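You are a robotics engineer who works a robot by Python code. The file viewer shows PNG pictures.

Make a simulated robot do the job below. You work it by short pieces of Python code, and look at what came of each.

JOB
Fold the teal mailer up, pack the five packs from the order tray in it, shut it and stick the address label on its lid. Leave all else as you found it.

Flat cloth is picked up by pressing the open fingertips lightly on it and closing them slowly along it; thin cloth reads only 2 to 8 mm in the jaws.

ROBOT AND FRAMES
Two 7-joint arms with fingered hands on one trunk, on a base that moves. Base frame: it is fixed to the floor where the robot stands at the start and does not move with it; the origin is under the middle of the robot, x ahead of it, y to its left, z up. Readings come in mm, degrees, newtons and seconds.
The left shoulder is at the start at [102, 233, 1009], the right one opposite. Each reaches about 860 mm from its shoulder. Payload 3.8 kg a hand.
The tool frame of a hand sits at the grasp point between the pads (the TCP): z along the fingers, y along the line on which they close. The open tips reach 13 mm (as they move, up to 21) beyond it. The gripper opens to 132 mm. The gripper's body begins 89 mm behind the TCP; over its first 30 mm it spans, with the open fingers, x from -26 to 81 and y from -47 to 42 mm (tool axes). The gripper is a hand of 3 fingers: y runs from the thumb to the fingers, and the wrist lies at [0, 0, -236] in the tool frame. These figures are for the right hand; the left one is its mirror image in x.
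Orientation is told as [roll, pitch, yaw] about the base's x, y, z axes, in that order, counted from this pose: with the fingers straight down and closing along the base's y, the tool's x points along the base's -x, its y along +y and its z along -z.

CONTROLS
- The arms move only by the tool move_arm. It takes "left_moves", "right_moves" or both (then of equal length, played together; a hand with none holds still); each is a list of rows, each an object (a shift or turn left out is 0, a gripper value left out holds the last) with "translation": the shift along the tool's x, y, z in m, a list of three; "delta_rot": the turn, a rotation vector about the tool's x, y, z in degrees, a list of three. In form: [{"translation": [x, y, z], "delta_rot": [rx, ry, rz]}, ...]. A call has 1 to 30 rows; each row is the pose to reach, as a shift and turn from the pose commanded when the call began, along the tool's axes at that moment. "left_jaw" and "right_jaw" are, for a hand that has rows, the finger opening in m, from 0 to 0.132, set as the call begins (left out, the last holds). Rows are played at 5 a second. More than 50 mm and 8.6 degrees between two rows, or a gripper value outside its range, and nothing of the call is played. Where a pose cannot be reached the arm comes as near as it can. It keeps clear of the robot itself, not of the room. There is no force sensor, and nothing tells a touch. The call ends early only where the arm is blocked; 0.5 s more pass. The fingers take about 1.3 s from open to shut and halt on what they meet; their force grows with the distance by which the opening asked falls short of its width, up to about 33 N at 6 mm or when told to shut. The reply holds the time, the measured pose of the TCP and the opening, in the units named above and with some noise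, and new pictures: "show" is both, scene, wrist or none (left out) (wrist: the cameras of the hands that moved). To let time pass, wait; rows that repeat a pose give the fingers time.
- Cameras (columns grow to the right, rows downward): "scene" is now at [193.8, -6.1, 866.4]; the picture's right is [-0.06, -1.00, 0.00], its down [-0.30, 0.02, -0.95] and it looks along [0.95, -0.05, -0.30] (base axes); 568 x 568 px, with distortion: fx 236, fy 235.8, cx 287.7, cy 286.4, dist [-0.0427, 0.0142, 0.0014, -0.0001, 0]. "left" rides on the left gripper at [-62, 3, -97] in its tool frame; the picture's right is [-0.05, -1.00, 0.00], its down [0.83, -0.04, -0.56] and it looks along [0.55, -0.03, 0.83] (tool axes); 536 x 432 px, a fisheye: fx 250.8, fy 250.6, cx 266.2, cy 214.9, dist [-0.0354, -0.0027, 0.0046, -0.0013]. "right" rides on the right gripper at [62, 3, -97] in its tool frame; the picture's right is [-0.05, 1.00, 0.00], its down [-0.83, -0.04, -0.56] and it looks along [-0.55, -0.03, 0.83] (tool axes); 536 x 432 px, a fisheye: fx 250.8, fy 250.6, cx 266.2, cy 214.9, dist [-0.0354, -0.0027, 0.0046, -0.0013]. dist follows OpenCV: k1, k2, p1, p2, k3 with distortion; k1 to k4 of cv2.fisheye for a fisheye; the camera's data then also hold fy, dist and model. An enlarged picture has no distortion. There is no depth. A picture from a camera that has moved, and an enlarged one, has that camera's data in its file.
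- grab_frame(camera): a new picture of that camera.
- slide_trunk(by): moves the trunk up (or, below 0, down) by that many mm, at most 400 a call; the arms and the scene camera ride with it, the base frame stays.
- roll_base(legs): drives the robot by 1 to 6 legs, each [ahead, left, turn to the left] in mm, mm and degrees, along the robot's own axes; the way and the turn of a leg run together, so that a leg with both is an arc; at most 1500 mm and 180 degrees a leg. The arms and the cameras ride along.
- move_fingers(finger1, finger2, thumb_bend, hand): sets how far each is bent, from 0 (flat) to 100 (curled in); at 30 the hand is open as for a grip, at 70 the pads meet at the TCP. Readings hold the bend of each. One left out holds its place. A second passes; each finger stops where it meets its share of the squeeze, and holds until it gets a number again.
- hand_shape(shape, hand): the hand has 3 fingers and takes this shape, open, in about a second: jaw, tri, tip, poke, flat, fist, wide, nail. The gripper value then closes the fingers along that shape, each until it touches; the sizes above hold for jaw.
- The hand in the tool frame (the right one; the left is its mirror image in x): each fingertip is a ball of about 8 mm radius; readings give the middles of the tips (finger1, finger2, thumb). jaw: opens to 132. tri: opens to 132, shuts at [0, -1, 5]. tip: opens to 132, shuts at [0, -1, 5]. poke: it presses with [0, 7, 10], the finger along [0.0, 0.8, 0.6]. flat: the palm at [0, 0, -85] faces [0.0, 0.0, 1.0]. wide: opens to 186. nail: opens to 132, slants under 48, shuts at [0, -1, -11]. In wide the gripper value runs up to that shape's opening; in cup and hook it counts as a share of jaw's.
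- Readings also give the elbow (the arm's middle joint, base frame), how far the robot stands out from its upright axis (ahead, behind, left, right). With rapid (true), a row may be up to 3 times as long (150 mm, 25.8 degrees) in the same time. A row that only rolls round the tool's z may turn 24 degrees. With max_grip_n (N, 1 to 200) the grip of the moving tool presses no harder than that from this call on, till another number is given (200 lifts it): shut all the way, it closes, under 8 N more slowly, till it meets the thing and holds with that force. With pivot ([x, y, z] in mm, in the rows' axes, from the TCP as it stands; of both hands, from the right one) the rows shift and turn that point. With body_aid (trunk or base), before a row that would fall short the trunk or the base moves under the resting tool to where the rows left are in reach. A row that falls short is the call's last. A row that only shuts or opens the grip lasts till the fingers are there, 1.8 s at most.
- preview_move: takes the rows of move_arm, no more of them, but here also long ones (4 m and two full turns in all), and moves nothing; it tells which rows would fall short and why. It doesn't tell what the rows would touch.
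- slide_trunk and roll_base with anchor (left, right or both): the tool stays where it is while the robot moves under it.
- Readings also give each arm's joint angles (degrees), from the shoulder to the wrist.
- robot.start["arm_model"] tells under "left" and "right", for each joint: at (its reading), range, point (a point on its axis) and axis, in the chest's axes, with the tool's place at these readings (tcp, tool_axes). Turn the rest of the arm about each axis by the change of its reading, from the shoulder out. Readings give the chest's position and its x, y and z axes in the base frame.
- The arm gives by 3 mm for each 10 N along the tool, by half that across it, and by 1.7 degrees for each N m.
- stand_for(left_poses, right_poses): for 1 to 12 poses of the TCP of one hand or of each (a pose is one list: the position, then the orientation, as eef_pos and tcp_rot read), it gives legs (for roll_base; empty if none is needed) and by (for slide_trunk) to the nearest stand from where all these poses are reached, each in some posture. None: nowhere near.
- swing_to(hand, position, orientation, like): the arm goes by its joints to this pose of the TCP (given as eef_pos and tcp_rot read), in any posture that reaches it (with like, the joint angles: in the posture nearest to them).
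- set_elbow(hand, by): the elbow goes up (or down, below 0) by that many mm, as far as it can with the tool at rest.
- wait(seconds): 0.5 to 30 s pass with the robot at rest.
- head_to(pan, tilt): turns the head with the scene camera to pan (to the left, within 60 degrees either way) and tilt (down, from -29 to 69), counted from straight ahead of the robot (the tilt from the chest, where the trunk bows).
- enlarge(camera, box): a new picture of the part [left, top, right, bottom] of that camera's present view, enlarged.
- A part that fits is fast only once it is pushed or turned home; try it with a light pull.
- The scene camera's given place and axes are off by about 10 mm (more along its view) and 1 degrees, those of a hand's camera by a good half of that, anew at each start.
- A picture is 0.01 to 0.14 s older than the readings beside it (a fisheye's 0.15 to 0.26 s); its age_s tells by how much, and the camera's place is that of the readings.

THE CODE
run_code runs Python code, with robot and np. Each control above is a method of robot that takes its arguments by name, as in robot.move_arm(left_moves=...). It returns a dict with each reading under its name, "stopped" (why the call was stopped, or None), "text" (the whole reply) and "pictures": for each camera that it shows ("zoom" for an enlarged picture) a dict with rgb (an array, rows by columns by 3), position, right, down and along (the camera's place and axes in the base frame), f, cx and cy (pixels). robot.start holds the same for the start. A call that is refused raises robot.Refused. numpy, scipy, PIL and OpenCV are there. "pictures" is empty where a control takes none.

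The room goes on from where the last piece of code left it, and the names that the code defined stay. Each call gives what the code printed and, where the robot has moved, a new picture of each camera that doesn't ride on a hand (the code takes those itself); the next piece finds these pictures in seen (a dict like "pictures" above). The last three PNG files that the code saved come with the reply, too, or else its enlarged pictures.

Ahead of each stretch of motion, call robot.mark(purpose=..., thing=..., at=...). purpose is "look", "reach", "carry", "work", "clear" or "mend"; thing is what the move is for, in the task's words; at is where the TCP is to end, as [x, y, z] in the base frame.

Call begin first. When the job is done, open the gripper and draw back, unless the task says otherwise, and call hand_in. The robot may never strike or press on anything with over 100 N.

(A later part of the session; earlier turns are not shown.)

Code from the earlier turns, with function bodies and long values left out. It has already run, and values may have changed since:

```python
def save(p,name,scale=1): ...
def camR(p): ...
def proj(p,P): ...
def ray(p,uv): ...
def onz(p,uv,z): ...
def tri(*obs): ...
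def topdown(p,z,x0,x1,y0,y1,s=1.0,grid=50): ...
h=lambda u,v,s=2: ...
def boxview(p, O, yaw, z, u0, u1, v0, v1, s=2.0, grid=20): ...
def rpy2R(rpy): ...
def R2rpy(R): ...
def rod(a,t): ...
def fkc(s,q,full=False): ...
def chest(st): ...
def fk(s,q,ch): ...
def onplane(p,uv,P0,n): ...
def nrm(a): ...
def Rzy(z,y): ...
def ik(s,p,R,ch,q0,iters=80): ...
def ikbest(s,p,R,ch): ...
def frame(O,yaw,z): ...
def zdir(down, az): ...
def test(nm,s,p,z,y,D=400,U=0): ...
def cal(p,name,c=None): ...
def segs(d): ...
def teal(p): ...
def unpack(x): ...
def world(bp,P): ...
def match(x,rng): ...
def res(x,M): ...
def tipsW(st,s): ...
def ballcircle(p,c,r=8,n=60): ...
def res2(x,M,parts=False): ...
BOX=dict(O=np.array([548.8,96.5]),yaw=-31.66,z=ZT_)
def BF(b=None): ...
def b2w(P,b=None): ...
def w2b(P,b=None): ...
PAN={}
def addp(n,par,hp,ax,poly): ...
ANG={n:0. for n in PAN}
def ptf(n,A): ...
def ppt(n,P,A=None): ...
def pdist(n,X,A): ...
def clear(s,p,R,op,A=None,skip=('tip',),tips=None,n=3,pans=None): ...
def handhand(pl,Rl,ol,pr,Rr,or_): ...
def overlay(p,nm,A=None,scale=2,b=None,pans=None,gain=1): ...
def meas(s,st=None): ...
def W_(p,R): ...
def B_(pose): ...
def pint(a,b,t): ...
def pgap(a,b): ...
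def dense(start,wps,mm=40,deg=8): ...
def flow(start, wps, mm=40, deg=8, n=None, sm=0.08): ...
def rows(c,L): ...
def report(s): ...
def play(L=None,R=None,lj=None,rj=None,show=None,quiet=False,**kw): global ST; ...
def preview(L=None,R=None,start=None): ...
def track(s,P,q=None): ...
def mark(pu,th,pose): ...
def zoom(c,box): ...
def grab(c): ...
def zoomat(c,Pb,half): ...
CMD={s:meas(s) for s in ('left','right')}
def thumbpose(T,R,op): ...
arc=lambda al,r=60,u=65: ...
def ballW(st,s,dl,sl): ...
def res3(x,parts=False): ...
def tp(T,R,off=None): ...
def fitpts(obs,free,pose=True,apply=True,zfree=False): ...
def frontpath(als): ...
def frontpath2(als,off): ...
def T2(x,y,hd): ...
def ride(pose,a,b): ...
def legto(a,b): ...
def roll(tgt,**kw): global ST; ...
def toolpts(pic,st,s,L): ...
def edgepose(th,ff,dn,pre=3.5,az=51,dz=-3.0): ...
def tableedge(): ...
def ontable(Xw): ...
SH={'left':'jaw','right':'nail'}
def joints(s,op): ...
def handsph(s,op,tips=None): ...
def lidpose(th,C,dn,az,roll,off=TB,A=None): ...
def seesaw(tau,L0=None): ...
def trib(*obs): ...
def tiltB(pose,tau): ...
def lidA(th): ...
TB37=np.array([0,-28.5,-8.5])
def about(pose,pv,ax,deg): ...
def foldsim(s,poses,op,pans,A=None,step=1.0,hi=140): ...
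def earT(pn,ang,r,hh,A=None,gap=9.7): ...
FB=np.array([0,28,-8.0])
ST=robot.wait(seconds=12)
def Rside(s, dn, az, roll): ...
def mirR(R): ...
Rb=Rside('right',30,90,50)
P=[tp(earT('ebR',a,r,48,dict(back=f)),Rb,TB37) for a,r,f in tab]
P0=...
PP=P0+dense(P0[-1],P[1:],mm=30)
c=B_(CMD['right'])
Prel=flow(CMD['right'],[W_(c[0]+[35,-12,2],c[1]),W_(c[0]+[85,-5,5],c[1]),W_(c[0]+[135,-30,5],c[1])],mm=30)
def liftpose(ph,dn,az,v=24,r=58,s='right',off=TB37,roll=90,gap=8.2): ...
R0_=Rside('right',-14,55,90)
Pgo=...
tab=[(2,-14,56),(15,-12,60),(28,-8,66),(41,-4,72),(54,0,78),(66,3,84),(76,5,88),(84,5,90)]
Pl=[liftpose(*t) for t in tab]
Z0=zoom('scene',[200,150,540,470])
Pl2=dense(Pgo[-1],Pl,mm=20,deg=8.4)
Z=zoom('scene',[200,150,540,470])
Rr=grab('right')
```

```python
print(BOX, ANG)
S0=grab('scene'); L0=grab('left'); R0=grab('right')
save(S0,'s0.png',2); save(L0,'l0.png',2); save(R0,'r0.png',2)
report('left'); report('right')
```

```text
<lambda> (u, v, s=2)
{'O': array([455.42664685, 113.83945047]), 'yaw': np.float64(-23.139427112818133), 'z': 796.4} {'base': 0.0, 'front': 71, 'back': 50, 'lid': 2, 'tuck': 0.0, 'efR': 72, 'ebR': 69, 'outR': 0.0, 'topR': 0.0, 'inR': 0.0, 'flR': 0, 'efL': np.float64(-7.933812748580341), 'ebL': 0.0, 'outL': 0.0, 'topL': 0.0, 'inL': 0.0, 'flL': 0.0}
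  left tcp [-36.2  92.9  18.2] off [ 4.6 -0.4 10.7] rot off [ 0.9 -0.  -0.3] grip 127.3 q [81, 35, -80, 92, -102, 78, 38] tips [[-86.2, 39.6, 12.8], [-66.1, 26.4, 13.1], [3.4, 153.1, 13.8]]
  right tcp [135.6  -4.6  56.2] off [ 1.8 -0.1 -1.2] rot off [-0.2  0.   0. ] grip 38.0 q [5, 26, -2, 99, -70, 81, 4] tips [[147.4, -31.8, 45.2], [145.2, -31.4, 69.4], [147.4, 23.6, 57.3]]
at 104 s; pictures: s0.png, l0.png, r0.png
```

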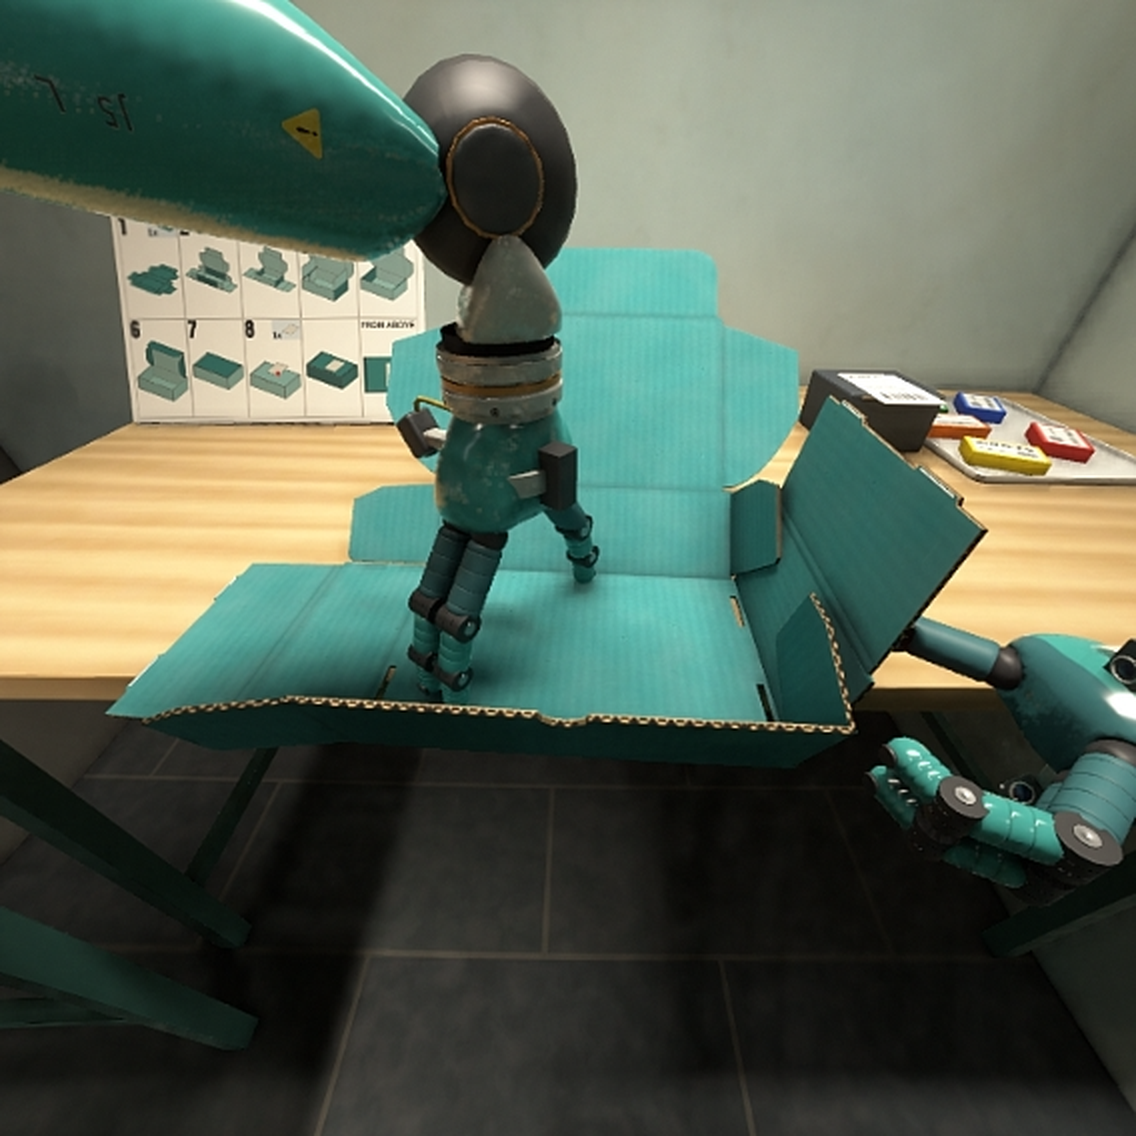

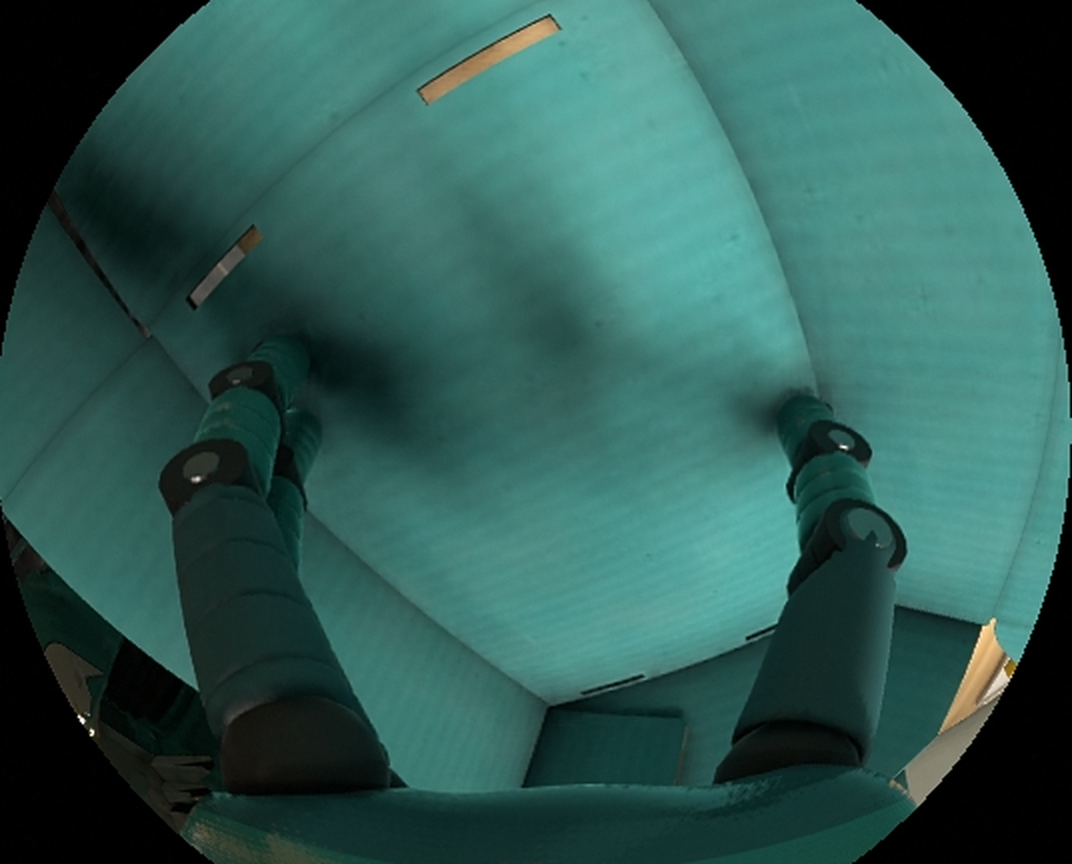

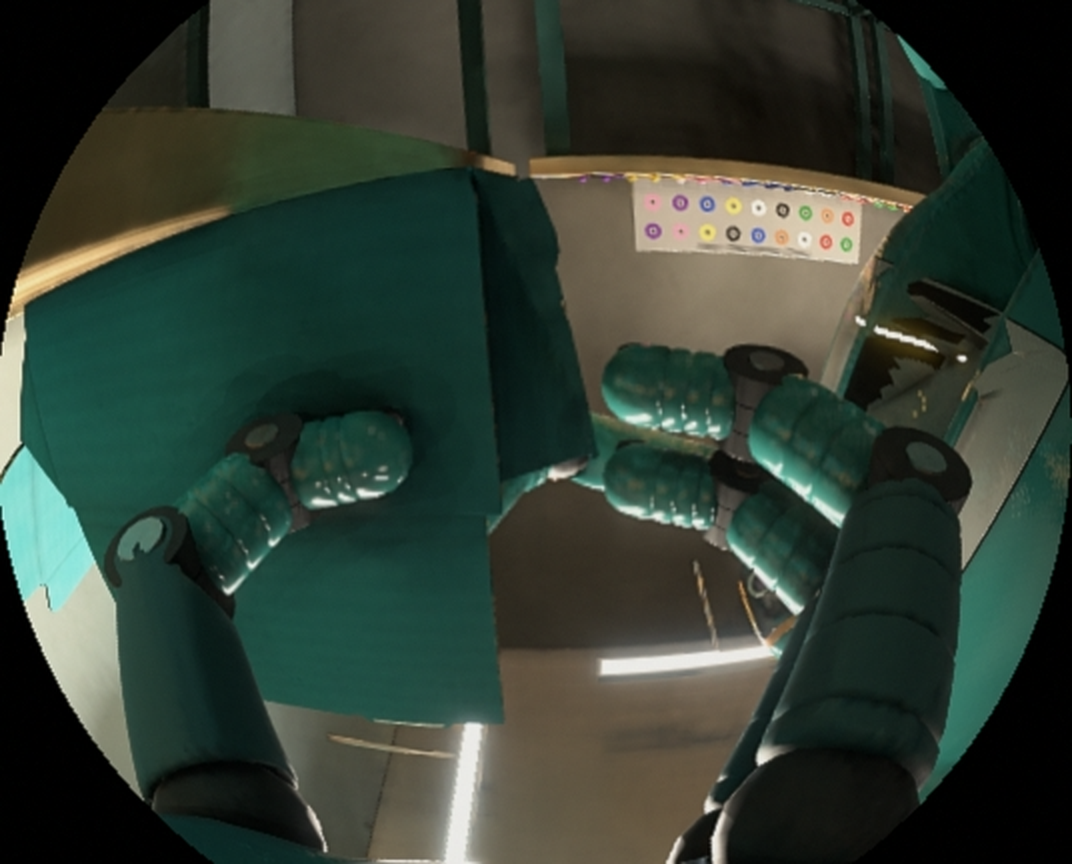

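```python
ANG.update(outR=79,back=45,efR=85,ebR=80)
import inspect
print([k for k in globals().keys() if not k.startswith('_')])
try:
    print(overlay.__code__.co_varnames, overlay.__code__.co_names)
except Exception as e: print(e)
o=overlay(S0,'scene',ANG)
print(type(o))
```

```text
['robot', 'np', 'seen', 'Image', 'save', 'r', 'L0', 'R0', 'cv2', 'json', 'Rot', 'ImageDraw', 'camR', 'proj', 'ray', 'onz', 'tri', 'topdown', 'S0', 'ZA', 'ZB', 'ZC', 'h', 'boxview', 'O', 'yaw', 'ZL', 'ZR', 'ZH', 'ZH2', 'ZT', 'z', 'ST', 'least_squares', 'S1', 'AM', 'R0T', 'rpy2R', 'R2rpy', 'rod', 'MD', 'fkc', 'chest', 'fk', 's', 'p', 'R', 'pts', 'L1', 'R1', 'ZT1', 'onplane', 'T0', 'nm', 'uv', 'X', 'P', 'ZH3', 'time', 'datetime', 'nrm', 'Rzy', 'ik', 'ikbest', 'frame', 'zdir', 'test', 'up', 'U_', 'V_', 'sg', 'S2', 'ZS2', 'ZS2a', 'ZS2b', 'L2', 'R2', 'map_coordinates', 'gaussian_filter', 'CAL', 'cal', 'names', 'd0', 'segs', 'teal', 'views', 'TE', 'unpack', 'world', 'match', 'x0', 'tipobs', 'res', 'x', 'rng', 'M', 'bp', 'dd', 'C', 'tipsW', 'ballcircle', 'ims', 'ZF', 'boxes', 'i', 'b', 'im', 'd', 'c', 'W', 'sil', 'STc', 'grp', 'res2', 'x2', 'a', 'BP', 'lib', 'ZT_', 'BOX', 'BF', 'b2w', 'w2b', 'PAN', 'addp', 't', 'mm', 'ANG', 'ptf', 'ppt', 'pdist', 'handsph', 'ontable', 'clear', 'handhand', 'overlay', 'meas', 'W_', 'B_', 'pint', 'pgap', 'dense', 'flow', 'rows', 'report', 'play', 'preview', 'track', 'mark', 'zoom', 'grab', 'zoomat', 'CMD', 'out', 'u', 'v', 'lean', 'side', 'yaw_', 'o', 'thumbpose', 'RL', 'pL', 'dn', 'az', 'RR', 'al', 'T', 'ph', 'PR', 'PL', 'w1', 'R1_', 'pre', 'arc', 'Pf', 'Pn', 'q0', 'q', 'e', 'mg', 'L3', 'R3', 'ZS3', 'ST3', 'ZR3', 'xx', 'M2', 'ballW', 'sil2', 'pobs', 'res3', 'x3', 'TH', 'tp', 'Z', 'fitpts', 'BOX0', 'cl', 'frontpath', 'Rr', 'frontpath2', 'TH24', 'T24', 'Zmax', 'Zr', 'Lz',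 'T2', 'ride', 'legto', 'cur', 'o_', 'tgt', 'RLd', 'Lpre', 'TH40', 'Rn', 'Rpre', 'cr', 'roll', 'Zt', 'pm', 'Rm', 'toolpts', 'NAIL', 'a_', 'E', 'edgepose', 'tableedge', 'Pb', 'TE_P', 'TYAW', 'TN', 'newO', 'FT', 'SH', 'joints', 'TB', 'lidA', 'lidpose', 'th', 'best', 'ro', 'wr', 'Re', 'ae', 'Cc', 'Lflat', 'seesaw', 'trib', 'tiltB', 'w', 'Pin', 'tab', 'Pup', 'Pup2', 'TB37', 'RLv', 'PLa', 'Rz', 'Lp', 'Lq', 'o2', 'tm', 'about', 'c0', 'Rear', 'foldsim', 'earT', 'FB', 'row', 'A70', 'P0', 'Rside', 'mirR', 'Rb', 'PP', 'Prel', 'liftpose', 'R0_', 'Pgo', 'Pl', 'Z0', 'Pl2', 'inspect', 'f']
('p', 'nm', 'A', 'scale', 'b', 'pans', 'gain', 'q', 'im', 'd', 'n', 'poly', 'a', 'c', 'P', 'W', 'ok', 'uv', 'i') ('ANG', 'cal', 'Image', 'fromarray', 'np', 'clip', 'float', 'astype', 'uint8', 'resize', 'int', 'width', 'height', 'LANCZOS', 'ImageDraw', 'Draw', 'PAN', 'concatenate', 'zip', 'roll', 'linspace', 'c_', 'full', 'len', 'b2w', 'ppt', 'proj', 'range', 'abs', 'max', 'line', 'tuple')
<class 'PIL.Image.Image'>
at 104 s; pictures: none, as the robot has not moved
```

```python
o.save('o.png')
Z=zoom('scene',[330,170,530,400]); overlay(Z,'scene',ANG,scale=2).save('oz.png'); save(Z,'z.png',2)
print(Z['rgb'].shape)
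for k,v in PAN.items(): print(k, {kk:(np.round(vv,1).tolist() if hasattr(vv,'shape') else vv) for kk,vv in v.items()} if isinstance(v,dict) else v)
```

```text
(568, 568, 3)
base {'par': None, 'hp': [0.0, 0.0, 1.5], 'ax': [1.0, 0.0, 0.0], 'poly': [[-126.5, 0.0], [126.5, 0.0], [126.5, 163.0], [-126.5, 163.0]]}
front {'par': 'base', 'hp': [0.0, 0.0, 1.5], 'ax': [-1.0, 0.0, 0.0], 'poly': [[-123.5, 0.0], [-123.5, -75.5], [123.5, -75.5], [123.5, 0.0]]}
back {'par': 'base', 'hp': [0.0, 163.0, 1.5], 'ax': [1.0, 0.0, 0.0], 'poly': [[-123.5, 163.0], [123.5, 163.0], [123.5, 239.5], [-123.5, 239.5]]}
lid {'par': 'back', 'hp': [0.0, 239.5, 1.5], 'ax': [1.0, 0.0, 0.0], 'poly': [[-115.5, 239.5], [115.5, 239.5], [115.5, 399.0], [-115.5, 399.0]]}
tuck {'par': 'lid', 'hp': [0.0, 399.0, 1.5], 'ax': [1.0, 0.0, 0.0], 'poly': [[-110.3, 399.0], [110.3, 399.0], [110.3, 445.0], [104.0, 461.0], [88.0, 467.5], [-88.0, 467.5], [-104.0, 461.0], [-110.3, 445.0]]}
efR {'par': 'front', 'hp': [123.5, 0.0, 1.5], 'ax': [0.0, -1.0, 0.0], 'poly': [[123.5, -3.7], [123.5, -73.8], [176.0, -70.0], [201.0, -57.5], [201.0, -7.5], [197.0, -3.7]]}
ebR {'par': 'back', 'hp': [123.5, 0.0, 1.5], 'ax': [0.0, -1.0, 0.0], 'poly': [[123.5, 166.7], [123.5, 236.8], [176.0, 233.0], [201.0, 220.5], [201.0, 170.5], [197.0, 166.7]]}
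outR {'par': 'base', 'hp': [126.5, 0.0, 1.5], 'ax': [0.0, -1.0, 0.0], 'poly': [[126.5, -1.5], [202.0, -1.5], [202.0, 164.5], [126.5, 164.5]]}
topR {'par': 'outR', 'hp': [202.0, 0.0, 1.5], 'ax': [0.0, -1.0, 0.0], 'poly': [[202.0, 2.3], [209.0, 2.5], [209.0, 160.5], [202.0, 160.7]]}
inR {'par': 'topR', 'hp': [209.0, 0.0, 1.5], 'ax': [0.0, -1.0, 0.0], 'poly': [[209.0, 2.5], [282.3, 5.5], [282.3, 157.5], [209.0, 160.5]]}
flR {'par': 'lid', 'hp': [115.5, 0.0, 1.5], 'ax': [0.0, -1.0, 0.0], 'poly': [[115.5, 241.0], [125.0, 243.0], [137.0, 250.0], [149.0, 261.0], [162.0, 277.0], [181.0, 309.0], [181.0, 368.5], [115.5, 391.5]]}
efL {'par': 'front', 'hp': [-123.5, 0.0, 1.5], 'ax': [0.0, 1.0, 0.0], 'poly': [[-123.5, -3.7], [-123.5, -73.8], [-176.0, -70.0], [-201.0, -57.5], [-201.0, -7.5], [-197.0, -3.7]]}
ebL {'par': 'back', 'hp': [-123.5, 0.0, 1.5], 'ax': [0.0, 1.0, 0.0], 'poly': [[-123.5, 166.7], [-123.5, 236.8], [-176.0, 233.0], [-201.0, 220.5], [-201.0, 170.5], [-197.0, 166.7]]}
outL {'par': 'base', 'hp': [-126.5, 0.0, 1.5], 'ax': [0.0, 1.0, 0.0], 'poly': [[-126.5, -1.5], [-202.0, -1.5], [-202.0, 164.5], [-126.5, 164.5]]}
topL {'par': 'outL', 'hp': [-202.0, 0.0, 1.5], 'ax': [0.0, 1.0, 0.0], 'poly': [[-202.0, 2.3], [-209.0, 2.5], [-209.0, 160.5], [-202.0, 160.7]]}
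inL {'par': 'topL', 'hp': [-209.0, 0.0, 1.5], 'ax': [0.0, 1.0, 0.0], 'poly': [[-209.0, 2.5], [-282.3, 5.5], [-282.3, 157.5], [-209.0, 160.5]]}
flL {'par': 'lid', 'hp': [-115.5, 0.0, 1.5], 'ax': [0.0, 1.0, 0.0], 'poly': [[-115.5, 241.0], [-125.0, 243.0], [-137.0, 250.0], [-149.0, 261.0], [-162.0, 277.0], [-181.0, 309.0], [-181.0, 368.5], [-115.5, 391.5]]}
at 104 s; pictures: o.png, oz.png, z.png
```

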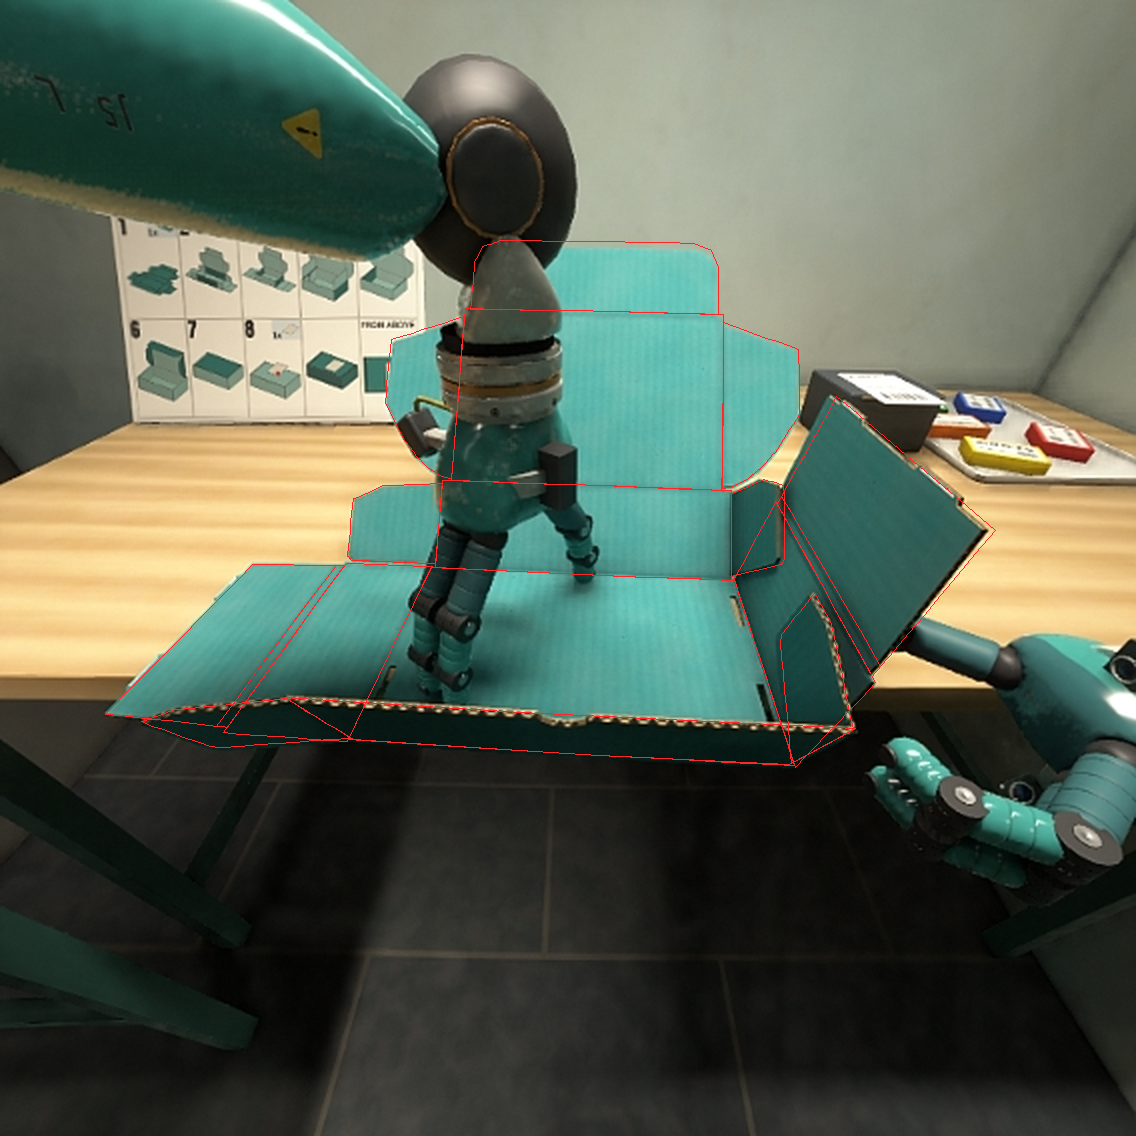

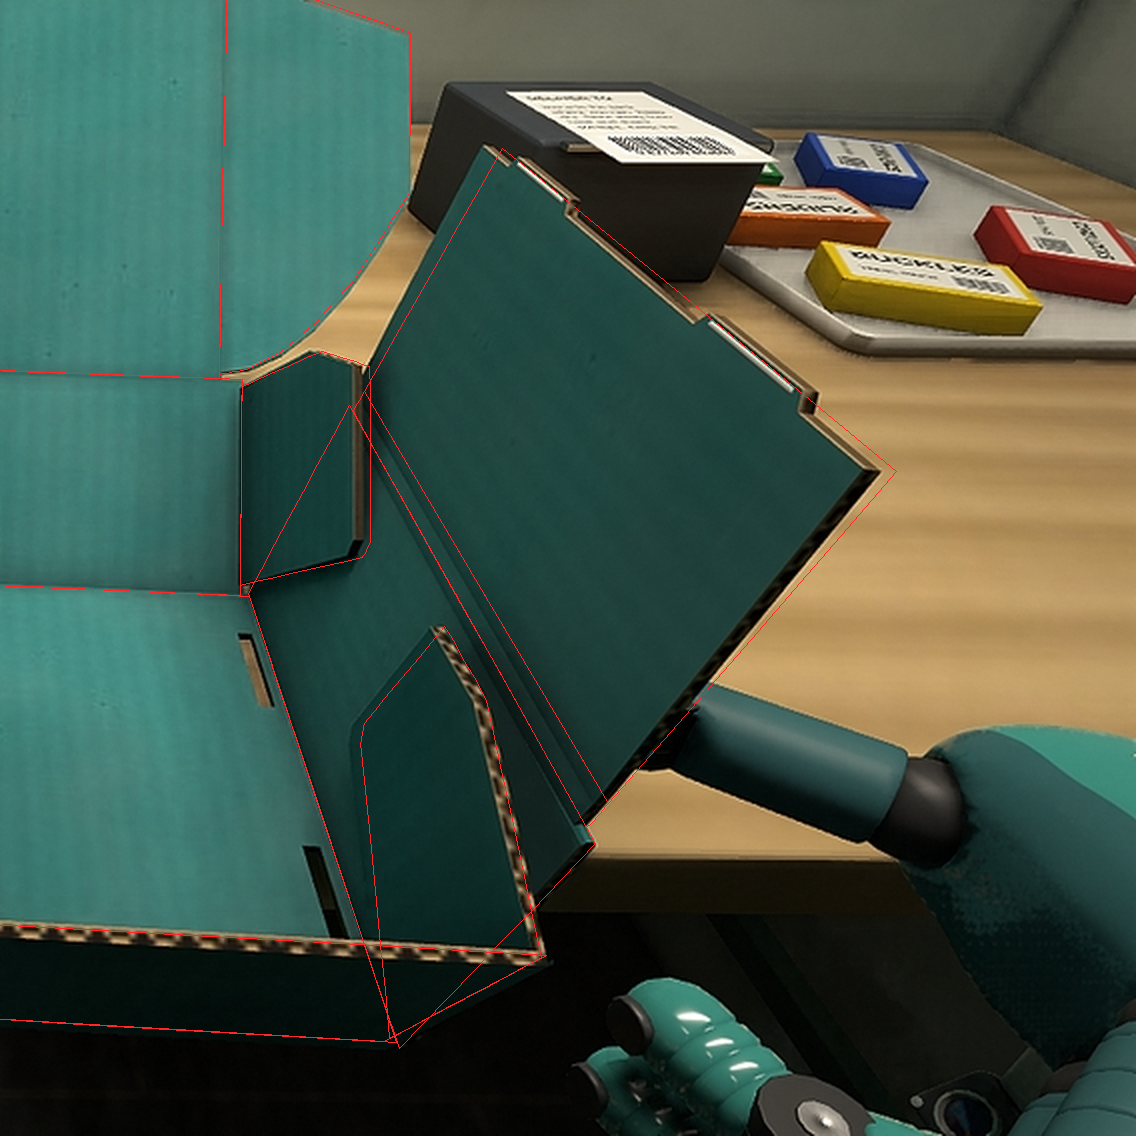

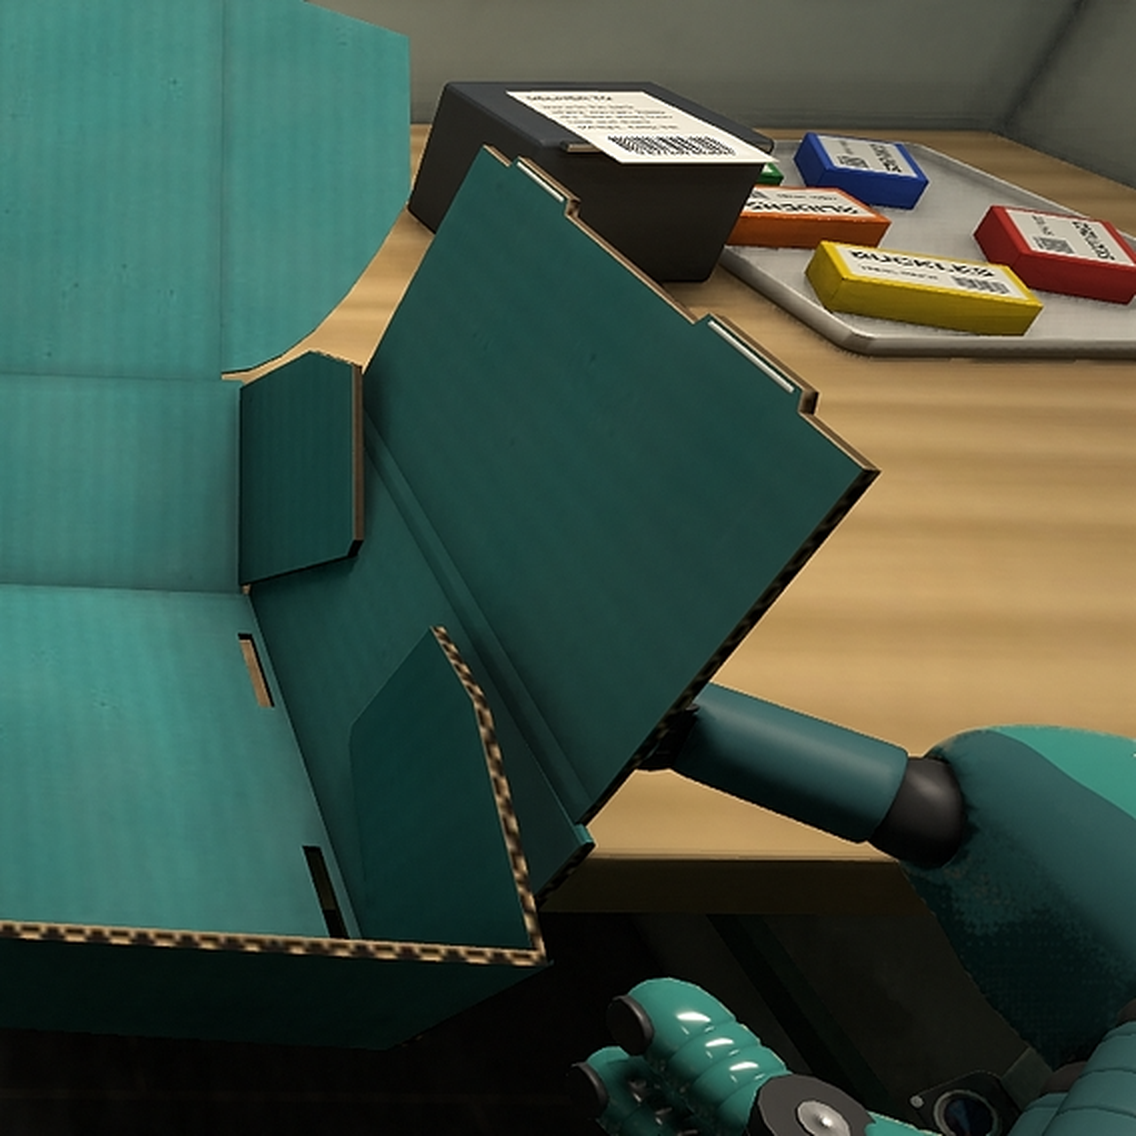

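```python
ANG.update(outR=80,back=45,efR=85,ebR=82,lid=0)
pb,Rb_=B_(meas('right')); print(pb.round(1)); print(Rb_.round(2))
pc,Rc_=B_(CMD['right']); print(pc.round(1))
print(clear('right',*meas('right'),38,ANG,skip=(),n=5))
print(clear('right',pb,Rb_,38,ANG,skip=(),n=5))
hs=handsph('right',38)
print(len(hs)); 
for e in hs: print(e if not isinstance(e,tuple) else [np.round(x,0).tolist() if hasattr(x,'shape') else x for x in e])
print(SH); print(TB37,FB)
print({k:ST[k] for k in ST if k not in('pictures','text')})
```

```text
[135.6  -4.6  56.2]
[[ 0.09  0.   -1.  ]
 [-0.   -1.   -0.  ]
 [-1.    0.   -0.09]]
[133.7  -4.5  57.4]
[(664.5, 'inR', 'cam'), (735.9, 'topR', 'cam'), (741.4, 'efR', 'cam'), (742.2, 'outR', 'cam'), (746.7, 'front', 'cam')]
[(-2.8, 'outR', 'thtip'), (6.4, 'efR', 'thtip'), (10.7, 'topR', 'thtip'), (12.1, 'front', 'f2tip'), (17.2, 'inR', 'thd')]
2
[[  12.           28.45652174   -7.73913043    8.2       ]
 [  12.           38.81521739  -12.39130435    8.7       ]
 [  12.           49.17391304  -17.04347826    8.7       ]
 [  12.           53.13043478  -27.73188406   10.        ]
 [  12.           57.08695652  -38.42028986   10.        ]
 [  12.           61.04347826  -49.10869565   10.        ]
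 [  12.           54.03478261  -57.68695652   11.3       ]
 [  12.           47.02608696  -66.26521739   11.3       ]
 [  12.           40.0173913   -74.84347826   11.3       ]
 [  12.           33.00869565  -83.42173913   11.3       ]
 [  12.           26.          -92.           11.3       ]
 [ -12.           28.45652174   -7.73913043    8.2       ]
 [ -12.           38.81521739  -12.39130435    8.7       ]
 [ -12.           49.17391304  -17.04347826    8.7       ]
 [ -12.           53.13043478  -27.73188406   10.        ]
 [ -12.           57.08695652  -38.42028986   10.        ]
 [ -12.           61.04347826  -49.10869565   10.        ]
 [ -12.           54.03478261  -57.68695652   11.3       ]
 [ -12.           47.02608696  -66.26521739   11.3       ]
 [ -12.           40.0173913   -74.84347826   11.3       ]
 [ -12.           33.00869565  -83.42173913   11.3       ]
 [ -12.           26.          -92.           11.3       ]
 [   0.          -28.45652174   -7.73913043    8.2       ]
 [   0.          -38.81521739  -12.39130435    8.7       ]
 [   0.          -49.17391304  -17.04347826    8.7       ]
 [   0.          -53.13043478  -27.73188406   10.        ]
 [   0.          -57.08695652  -38.42028986   10.        ]
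 [   0.          -61.04347826  -49.10869565   10.        ]
 [   0.          -54.03478261  -57.68695652   11.3       ]
 [   0.          -47.02608696  -66.26521739   11.3       ]
 [   0.          -40.0173913   -74.84347826   11.3       ]
 [   0.          -33.00869565  -83.42173913   11.3       ]
 [   0.          -26.          -92.           11.3       ]
 [  -8.          -25.         -108.           20.        ]
 [   8.          -25.         -108.           20.        ]
 [  -8.           -2.         -108.           20.        ]
 [   8.           -2.         -108.           20.        ]
 [  -8.           21.         -108.           20.        ]
 [   8.           21.         -108.           20.        ]
 [  -8.          -25.         -125.           20.        ]
 [   8.          -25.         -125.           20.        ]
 [  -8.           -2.         -125.           20.        ]
 [   8.           -2.         -125.           20.        ]
 [  -8.           21.         -125.           20.        ]
 [   8.           21.         -125.           20.        ]
 [   0.            0.         -150.           32.        ]
 [   0.            0.         -175.           32.        ]
 [   0.            0.         -200.           32.        ]
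 [   0.            0.         -236.           44.        ]
 [  42.            3.         -104.           15.        ]
 [  55.            3.         -104.           15.        ]
 [  67.            3.         -104.           15.        ]
 [  62.            3.         -128.           13.        ]]
['f1tip', 'f1d', 'f1d', 'f1m', 'f1m', 'f1m', 'f1p', 'f1p', 'f1p', 'f1p', 'f1p', 'f2tip', 'f2d', 'f2d', 'f2m', 'f2m', 'f2m', 'f2p', 'f2p', 'f2p', 'f2p', 'f2p', 'thtip', 'thd', 'thd', 'thm', 'thm', 'thm', 'thp', 'thp', 'thp', 'thp', 'thp', 'palm', 'palm', 'palm', 'palm', 'palm', 'palm', 'palm', 'palm', 'palm', 'palm', 'palm', 'palm', 'neck', 'neck', 'neck', 'wrist', 'cam', 'cam', 'cam', 'cam']
{'left': 'jaw', 'right': 'nail'}
[  0.  -28.5  -8.5] [ 0. 28. -8.]
{'stopped': None, 't': 103.6, 'left_eef_pos': [555.1, 110.6, 814.6], 'left_tcp_rot': [0.0, 0.1, 33.1], 'left_grip_width': 127.3, 'left_shape': 'jaw', 'left_bend': [31.0, 31.0, 31.0], 'left_fingertips': [[-12.0, 72.1, 5.4], [12.1, 71.9, 5.1], [-0.5, -72.0, 4.4]], 'left_joint angles': [80.9, 34.6, -80.0, 92.2, -102.2, 78.4, 38.4], 'left_elbow': [559.2, 402.9, 1111.2], 'right_eef_pos': [397.9, -9.0, 852.6], 'right_tcp_rot': [2.0, -85.0, 64.9], 'right_grip_width': 38.0, 'right_shape': 'nail', 'right_bend': [63.0, 63.0, 46.0], 'right_fingertips': [[12.1, 27.1, -10.8], [-12.2, 26.8, -10.7], [-0.2, -28.2, -11.9]], 'right_joint angles': [5.3, 26.1, -1.5, 98.9, -69.9, 80.7, 4.5], 'right_elbow': [19.5, -142.9, 884.8], "right joints allow a turn about the tool's z of": [260.0, -180.0], 'trunk travel left (down, up)': [-474.0, 8.0], 'robot x, y, heading': [131.9, 221.0, -20.4], 'stands out': [511.0, 280.0, 381.0, 448.0], 'chest position': [118.1, 227.4, 1177.4], 'chest axes': [[0.9261, -0.3429, -0.1574], [0.3472, 0.9378, 0.0002], [0.1475,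 -0.0548, 0.9875]], 'head pan, tilt': [0.1, 38.0]}
at 104 s; pictures: none, as the robot has not moved
```

```python
from scipy.optimize import brentq
TBn=np.array([0,-28.2,-11.5]); FBn=np.array([0,27.,-10.8])
def rollA(s,phi,out=90,A=None):
    A=dict(ANG if A is None else A); k='R' if s=='right' else 'L'
    a=min(phi,92); A['out'+k]=out; A['top'+k]=a; A['in'+k]=phi-a
    return A
def rollpose(s,phi,v,rt,out=90,D=55.2,gt=8.2,gf=8.2,tb=TBn,A=None):
    sg=1 if s=='right' else -1; k='R' if s=='right' else 'L'
    A=rollA(s,phi,out,A)
    T=ppt('out'+k,np.array([sg*(126.5+rt),v,-gt]),A)
    F=lambda d: ppt('in'+k,np.array([sg*(209+d),v,-gf]),A)
    ds=np.arange(10,74,0.25); e=np.array([np.linalg.norm(F(d)-T)-D for d in ds])
    idx=np.where((e[:-1]<=0)&(e[1:]>0))[0]
    d=ds[idx[-1]] if len(idx) else ds[np.argmin(abs(e))]
    y=nrm(F(d)-T); x=np.array([0,-sg*1.,0]); z=np.cross(x,y); R=np.c_[x,y,z]
    return (T-R@tb,R),d,A
for phi,rt in [(0,62),(20,62),(40,62),(60,62),(75,62),(90,60),(105,57),(120,52),(135,45),(140,42)]:
    (p,R),d,A=rollpose('right',phi,105,rt)
    A['back']=89 if phi>45 else 45
    print(phi,rt,'d',d,'tcp',p.round(0),'pitch',round(np.degrees(np.arcsin(-R[2,2]))),R[:,2].round(2),clear('right',p,R,38,A,skip=('tip',),n=3))
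```

```text
0 62 d 34.5 tcp [125. 105.  92.] pitch 0 [-1.  0.  0.] [(0.4, 'inR', 'f1d'), (0.4, 'outR', 'thd'), (1.1, 'ebR', 'thd')]
20 62 d 31.75 tcp [118. 105.  88.] pitch 15 [-0.97 -0.   -0.25] [(1.5, 'inR', 'f1d'), (1.8, 'ebR', 'thd'), (3.0, 'outR', 'thd')]
40 62 d 30.5 tcp [113. 105.  83.] pitch 29 [-0.88 -0.   -0.48] [(2.7, 'inR', 'f1d'), (2.9, 'ebR', 'thd'), (5.4, 'outR', 'thd')]
60 62 d 30.5 tcp [109. 105.  76.] pitch 43 [-0.74 -0.   -0.68] [(1.9, 'ebR', 'thd'), (3.9, 'inR', 'f1d'), (7.3, 'outR', 'thd')]
75 62 d 31.25 tcp [107. 105.  71.] pitch 53 [-0.6 -0.  -0.8] [(3.1, 'ebR', 'thd'), (4.8, 'inR', 'f1d'), (8.6, 'outR', 'thd')]
90 60 d 32.25 tcp [106. 105.  64.] pitch 63 [-0.46 -0.   -0.89] [(3.9, 'ebR', 'thd'), (5.8, 'inR', 'f1d'), (9.3, 'outR', 'thd')]
105 57 d 33.75 tcp [106. 105.  57.] pitch 70 [-0.34 -0.   -0.94] [(4.4, 'ebR', 'thd'), (7.0, 'inR', 'f1d'), (9.8, 'outR', 'thd')]
120 52 d 37.0 tcp [106. 105.  49.] pitch 76 [-0.24 -0.   -0.97] [(4.6, 'ebR', 'thd'), (8.3, 'inR', 'f1d'), (10.0, 'outR', 'thd')]
135 45 d 44.25 tcp [107. 105.  38.] pitch 84 [-0.11 -0.   -0.99] [(4.7, 'ebR', 'thd'), (9.3, 'inR', 'f1d'), (10.1, 'outR', 'thd')]
140 42 d 48.25 tcp [108. 105.  33.] pitch 87 [-0.05 -0.   -1.  ] [(4.7, 'ebR', 'thd'), (9.4, 'inR', 'f1d'), (10.1, 'outR', 'thd')]
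at 104 s; pictures: none, as the robot has not moved
```

```python
def thumbwall(s,out,v,rt,dn,roll_,az=90):
    sg=1 if s=='right' else -1; k='R' if s=='right' else 'L'
    A=dict(ANG); A['out'+k]=out
    T=ppt('out'+k,np.array([sg*(126.5+rt),v,-8.2]),A); R=Rside(s,dn,az,roll_)
    return (T-R@TBn,R),A
wp=[];As=[]
for out,v,rt,dn,ro in [(83,24,57,2,75),(87,25,58,-2,58),(88,32,60,-5,42),(88,55,61,-5,22),(88,85,62,-3,6)]:
    ps,A=thumbwall('right',out,v,rt,dn,ro); wp.append(ps); As.append(A)
for phi in [3,15,28,40]:
    ps,d,A=rollpose('right',phi,105,62,out=88.5); wp.append(ps); As.append(A)
for (p,R),A in zip(wp,As):
    A['ebR']=90;A['efR']=90
    print(p.round(0),clear('right',p,R,38,A,skip=('tip',),n=2), 'ftips',[ (p+R@(FBn+[sx,0,0])).round(0).tolist() for sx in(12,-12)], clear('right',p,R,38,A,skip=('tip','th','f1','f2'),n=1))
PA=flow(CMD['right'],[W_(*w) for w in wp],mm=18,deg=7.5)
print(len(PA)); print(track('right',PA))
pl,Rl=B_(meas('left'))
print([round(float(np.atleast_1d(handhand(pl,Rl,127,*B_(P),38))[0]),0) for P in PA[::3]])
print(preview(R=PA))
```

```text
[131.  -3.  64.] [(0.8, 'outR', 'thd'), (10.4, 'efR', 'thd')] ftips [[142.0, -32.0, 60.0], [141.0, -26.0, 83.0]] [(0.8, 'outR', 'thd')]
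[128.   1.  74.] [(0.5, 'outR', 'thd'), (6.2, 'efR', 'thd')] ftips [[139.0, -28.0, 78.0], [140.0, -15.0, 98.0]] [(0.5, 'outR', 'thd')]
[129.  13.  83.] [(-0.0, 'outR', 'thd'), (4.8, 'efR', 'thd')] ftips [[140.0, -14.0, 94.0], [142.0, 4.0, 110.0]] [(-0.0, 'outR', 'thd')]
[129.  44.  89.] [(-0.1, 'outR', 'thd'), (3.4, 'inR', 'f1d')] ftips [[142.0, 23.0, 109.0], [142.0, 45.0, 118.0]] [(-0.1, 'outR', 'thd')]
[128.  82.  92.] [(0.2, 'outR', 'thd'), (1.5, 'inR', 'f1d')] ftips [[140.0, 67.0, 117.0], [141.0, 91.0, 119.0]] [(0.2, 'outR', 'thd')]
[126. 105.  91.] [(0.5, 'inR', 'f1d'), (0.8, 'outR', 'thd')] ftips [[136.0, 93.0, 118.0], [136.0, 117.0, 118.0]] [(0.5, 'inR', 'f1d')]
[122. 105.  89.] [(1.2, 'inR', 'f1d'), (2.4, 'outR', 'thd')] ftips [[128.0, 93.0, 118.0], [128.0, 117.0, 118.0]] [(1.2, 'inR', 'f1d')]
[118. 105.  86.] [(2.0, 'inR', 'f1d'), (4.0, 'outR', 'thd')] ftips [[119.0, 93.0, 115.0], [119.0, 117.0, 115.0]] [(2.0, 'inR', 'f1d')]
[115. 105.  83.] [(2.7, 'inR', 'f1d'), (5.4, 'outR', 'thd')] ftips [[112.0, 93.0, 112.0], [112.0, 117.0, 112.0]] [(2.7, 'inR', 'f1d')]
16
(array([ 40.,  58., -43.,  96., -57.,  51., 105.]), np.float64(0.0), np.float64(36.8))
[162.0, 158.0, 151.0, 135.0, 117.0, 95.0]
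every row is in reach
right fingertips at the last pose, as now bent (base frame): [[497.0, -26.0, 909.0], [519.0, -36.0, 908.0], [497.0, -55.0, 860.0]]
None
at 104 s; pictures: scene
```

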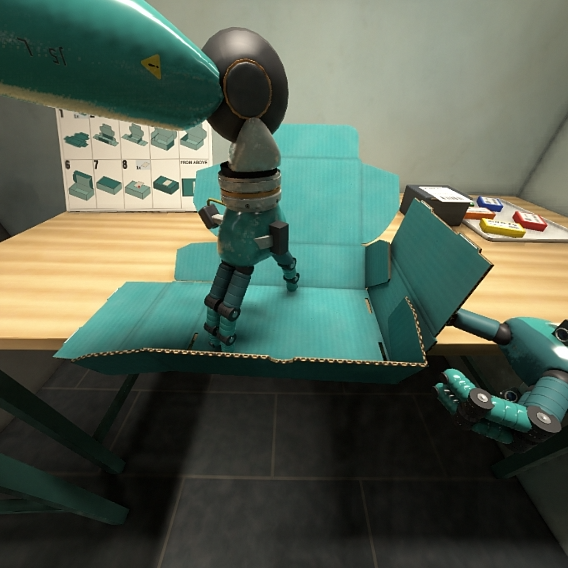

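```python
wp=[]
for out,v,rt,dn,ro in [(83,24,57,2,75),(87,24,58,-3,58),(88.5,30,60,-6,42),(88.5,55,61,-6,22),(88.5,85,62,-3,6)]:
    wp.append(thumbwall('right',out,v,rt,dn,ro)[0])
for phi in [3,15,28,40]:
    wp.append(rollpose('right',phi,105,62,out=89.5)[0])
PA=flow(CMD['right'],[W_(*w) for w in wp],mm=18,deg=7.5)
mark('work','right inner panel of the mailer',PA[-1])
play(R=PA)
S0=grab('scene'); R0=grab('right'); Z=zoom('scene',[300,170,530,400])
save(Z,'z.png',2); save(R0,'r0.png',2)
```

```text
right tcp [114.7 106.6  84.5] off [1.3 1.6 1.6] rot off [-0.3 -0.  -0.1] grip 38.8 q [32, 46, -25, 96, -74, 65, 114] tips [[111.4, 94.7, 113.6], [111.5, 119.0, 113.1], [139.1, 106.4, 64.8]]
at 107 s; pictures: scene, z.png, r0.png
```

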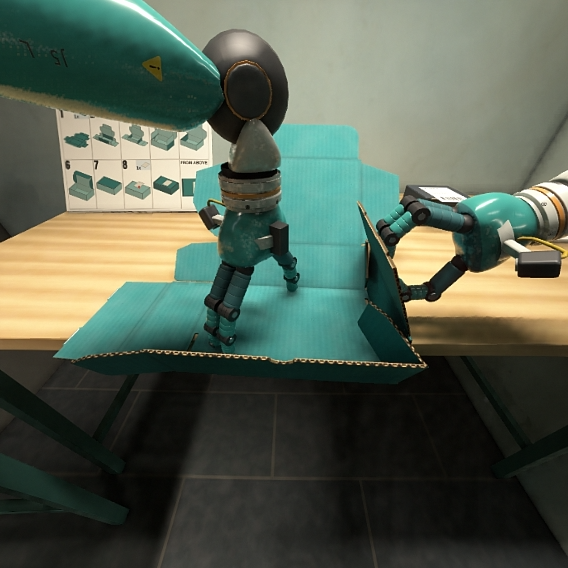

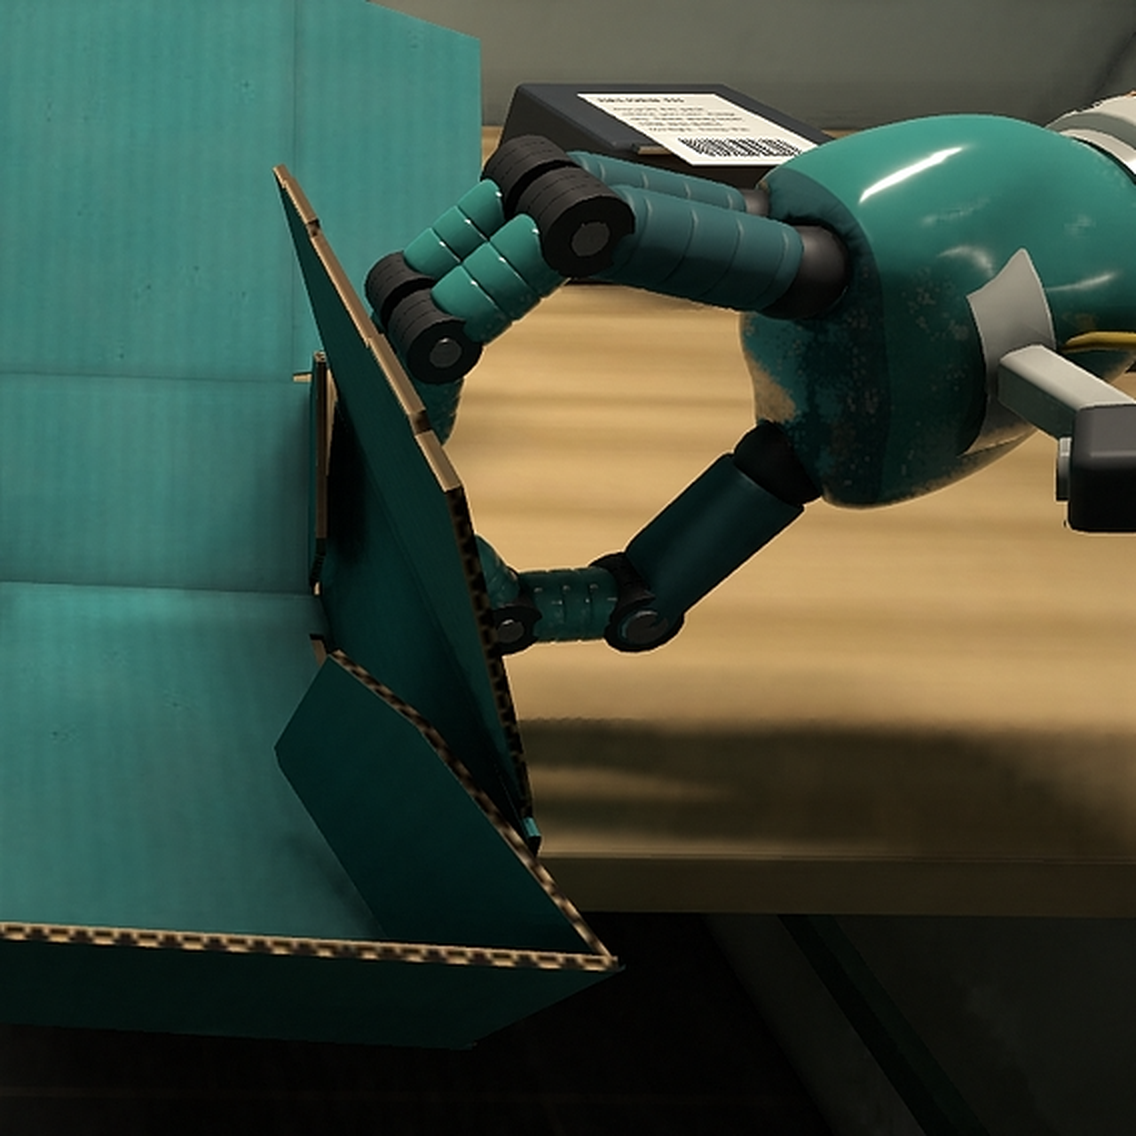

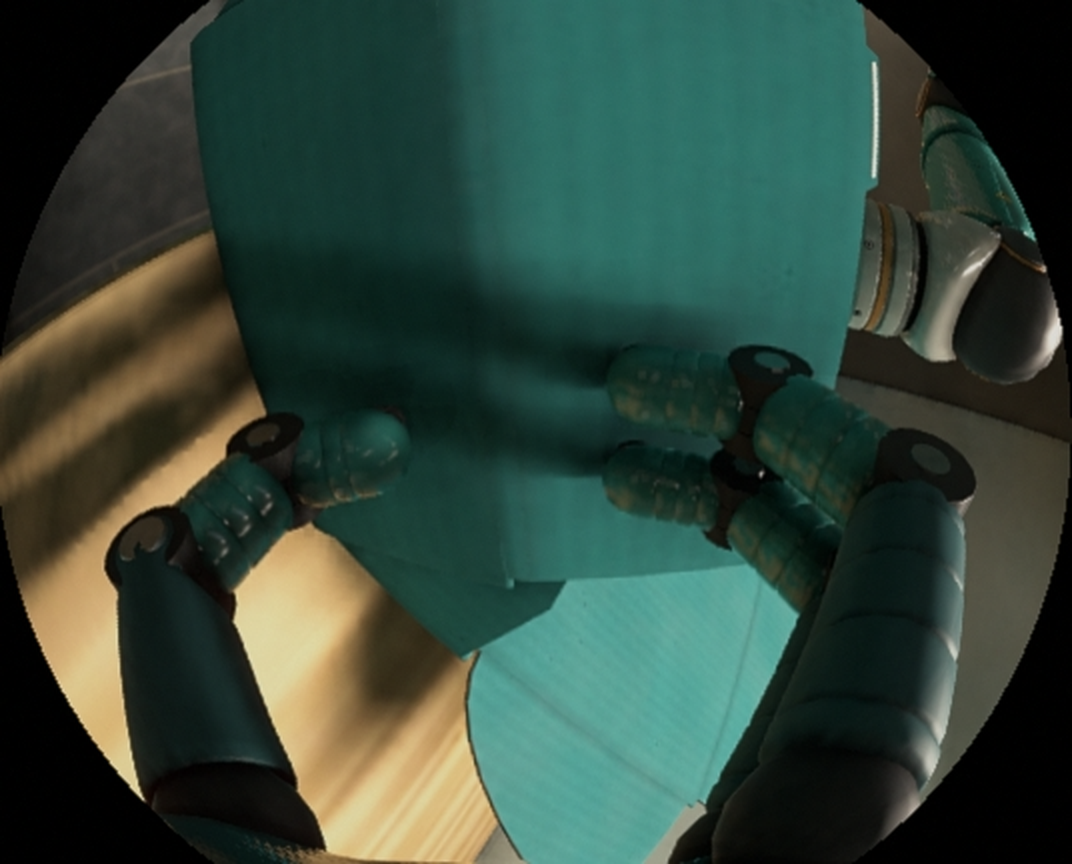

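```python
obs=[(Z,'scene','inR',(282.3,5.5,1.5),h(455,488)),(Z,'scene','inR',(282.3,157.5,1.5),h(278,166)),(Z,'scene','outR',(202,-1.5,1.5),h(534,837)),
(Z,'scene','efR',(201,-57.5,1.5),h(334,654)),(Z,'scene','efR',(201,-7.5,3),h(275,748)),(Z,'scene','front',(123.5,-75.5,1.5),h(618,963)),(Z,'scene','front',(123.5,0,0),h(472,1047)),
(R0,'right','outR',(202,164.5,0),h(508,587)),(R0,'right','outR',(126.5,164.5,0),h(318,524)),(R0,'right','outR',(126.5,-1.5,0),h(192,42)),(R0,'right','ebR',(201,220.5,0),h(566,582)),(R0,'right','back',(123.5,239.5,0),h(466,658))]
ANG.update(outR=97,topR=15,inR=0,efR=105)
print(fitpts(obs[:10],['outR','topR','efR','front'],pose=False))
print(ANG)
overlay(Z,'scene',ANG).save('oz.png'); overlay(R0,'right',ANG).save('or.png')
```

```text
O [455.4 113.8] yaw -23.14 d [ 0. -0.] -0.0 {'outR': 98.1, 'topR': 16.6, 'efR': 117.2, 'front': 70.0} res [0.8 0.7 0.4 0.4 0.7 0.3 3.3 1.  3.1 0.9]
({'O': array([455.42639721, 113.83949917]), 'yaw': np.float64(-23.139599790145027), 'z': 796.4}, {'base': 0.0, 'front': np.float64(69.96385068461656), 'back': 45, 'lid': 0, 'tuck': 0.0, 'efR': np.float64(117.15592045403461), 'ebR': 82, 'outR': np.float64(98.09981859155081), 'topR': np.float64(16.630057139222277), 'inR': 0, 'flR': 0, 'efL': np.float64(-7.933812748580341), 'ebL': 0.0, 'outL': 0.0, 'topL': 0.0, 'inL': 0.0, 'flL': 0.0})
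{'base': 0.0, 'front': np.float64(69.96385068461656), 'back': 45, 'lid': 0, 'tuck': 0.0, 'efR': np.float64(117.15592045403461), 'ebR': 82, 'outR': np.float64(98.09981859155081), 'topR': np.float64(16.630057139222277), 'inR': 0, 'flR': 0, 'efL': np.float64(-7.933812748580341), 'ebL': 0.0, 'outL': 0.0, 'topL': 0.0, 'inL': 0.0, 'flL': 0.0}
at 107 s; pictures: oz.png, or.png
```

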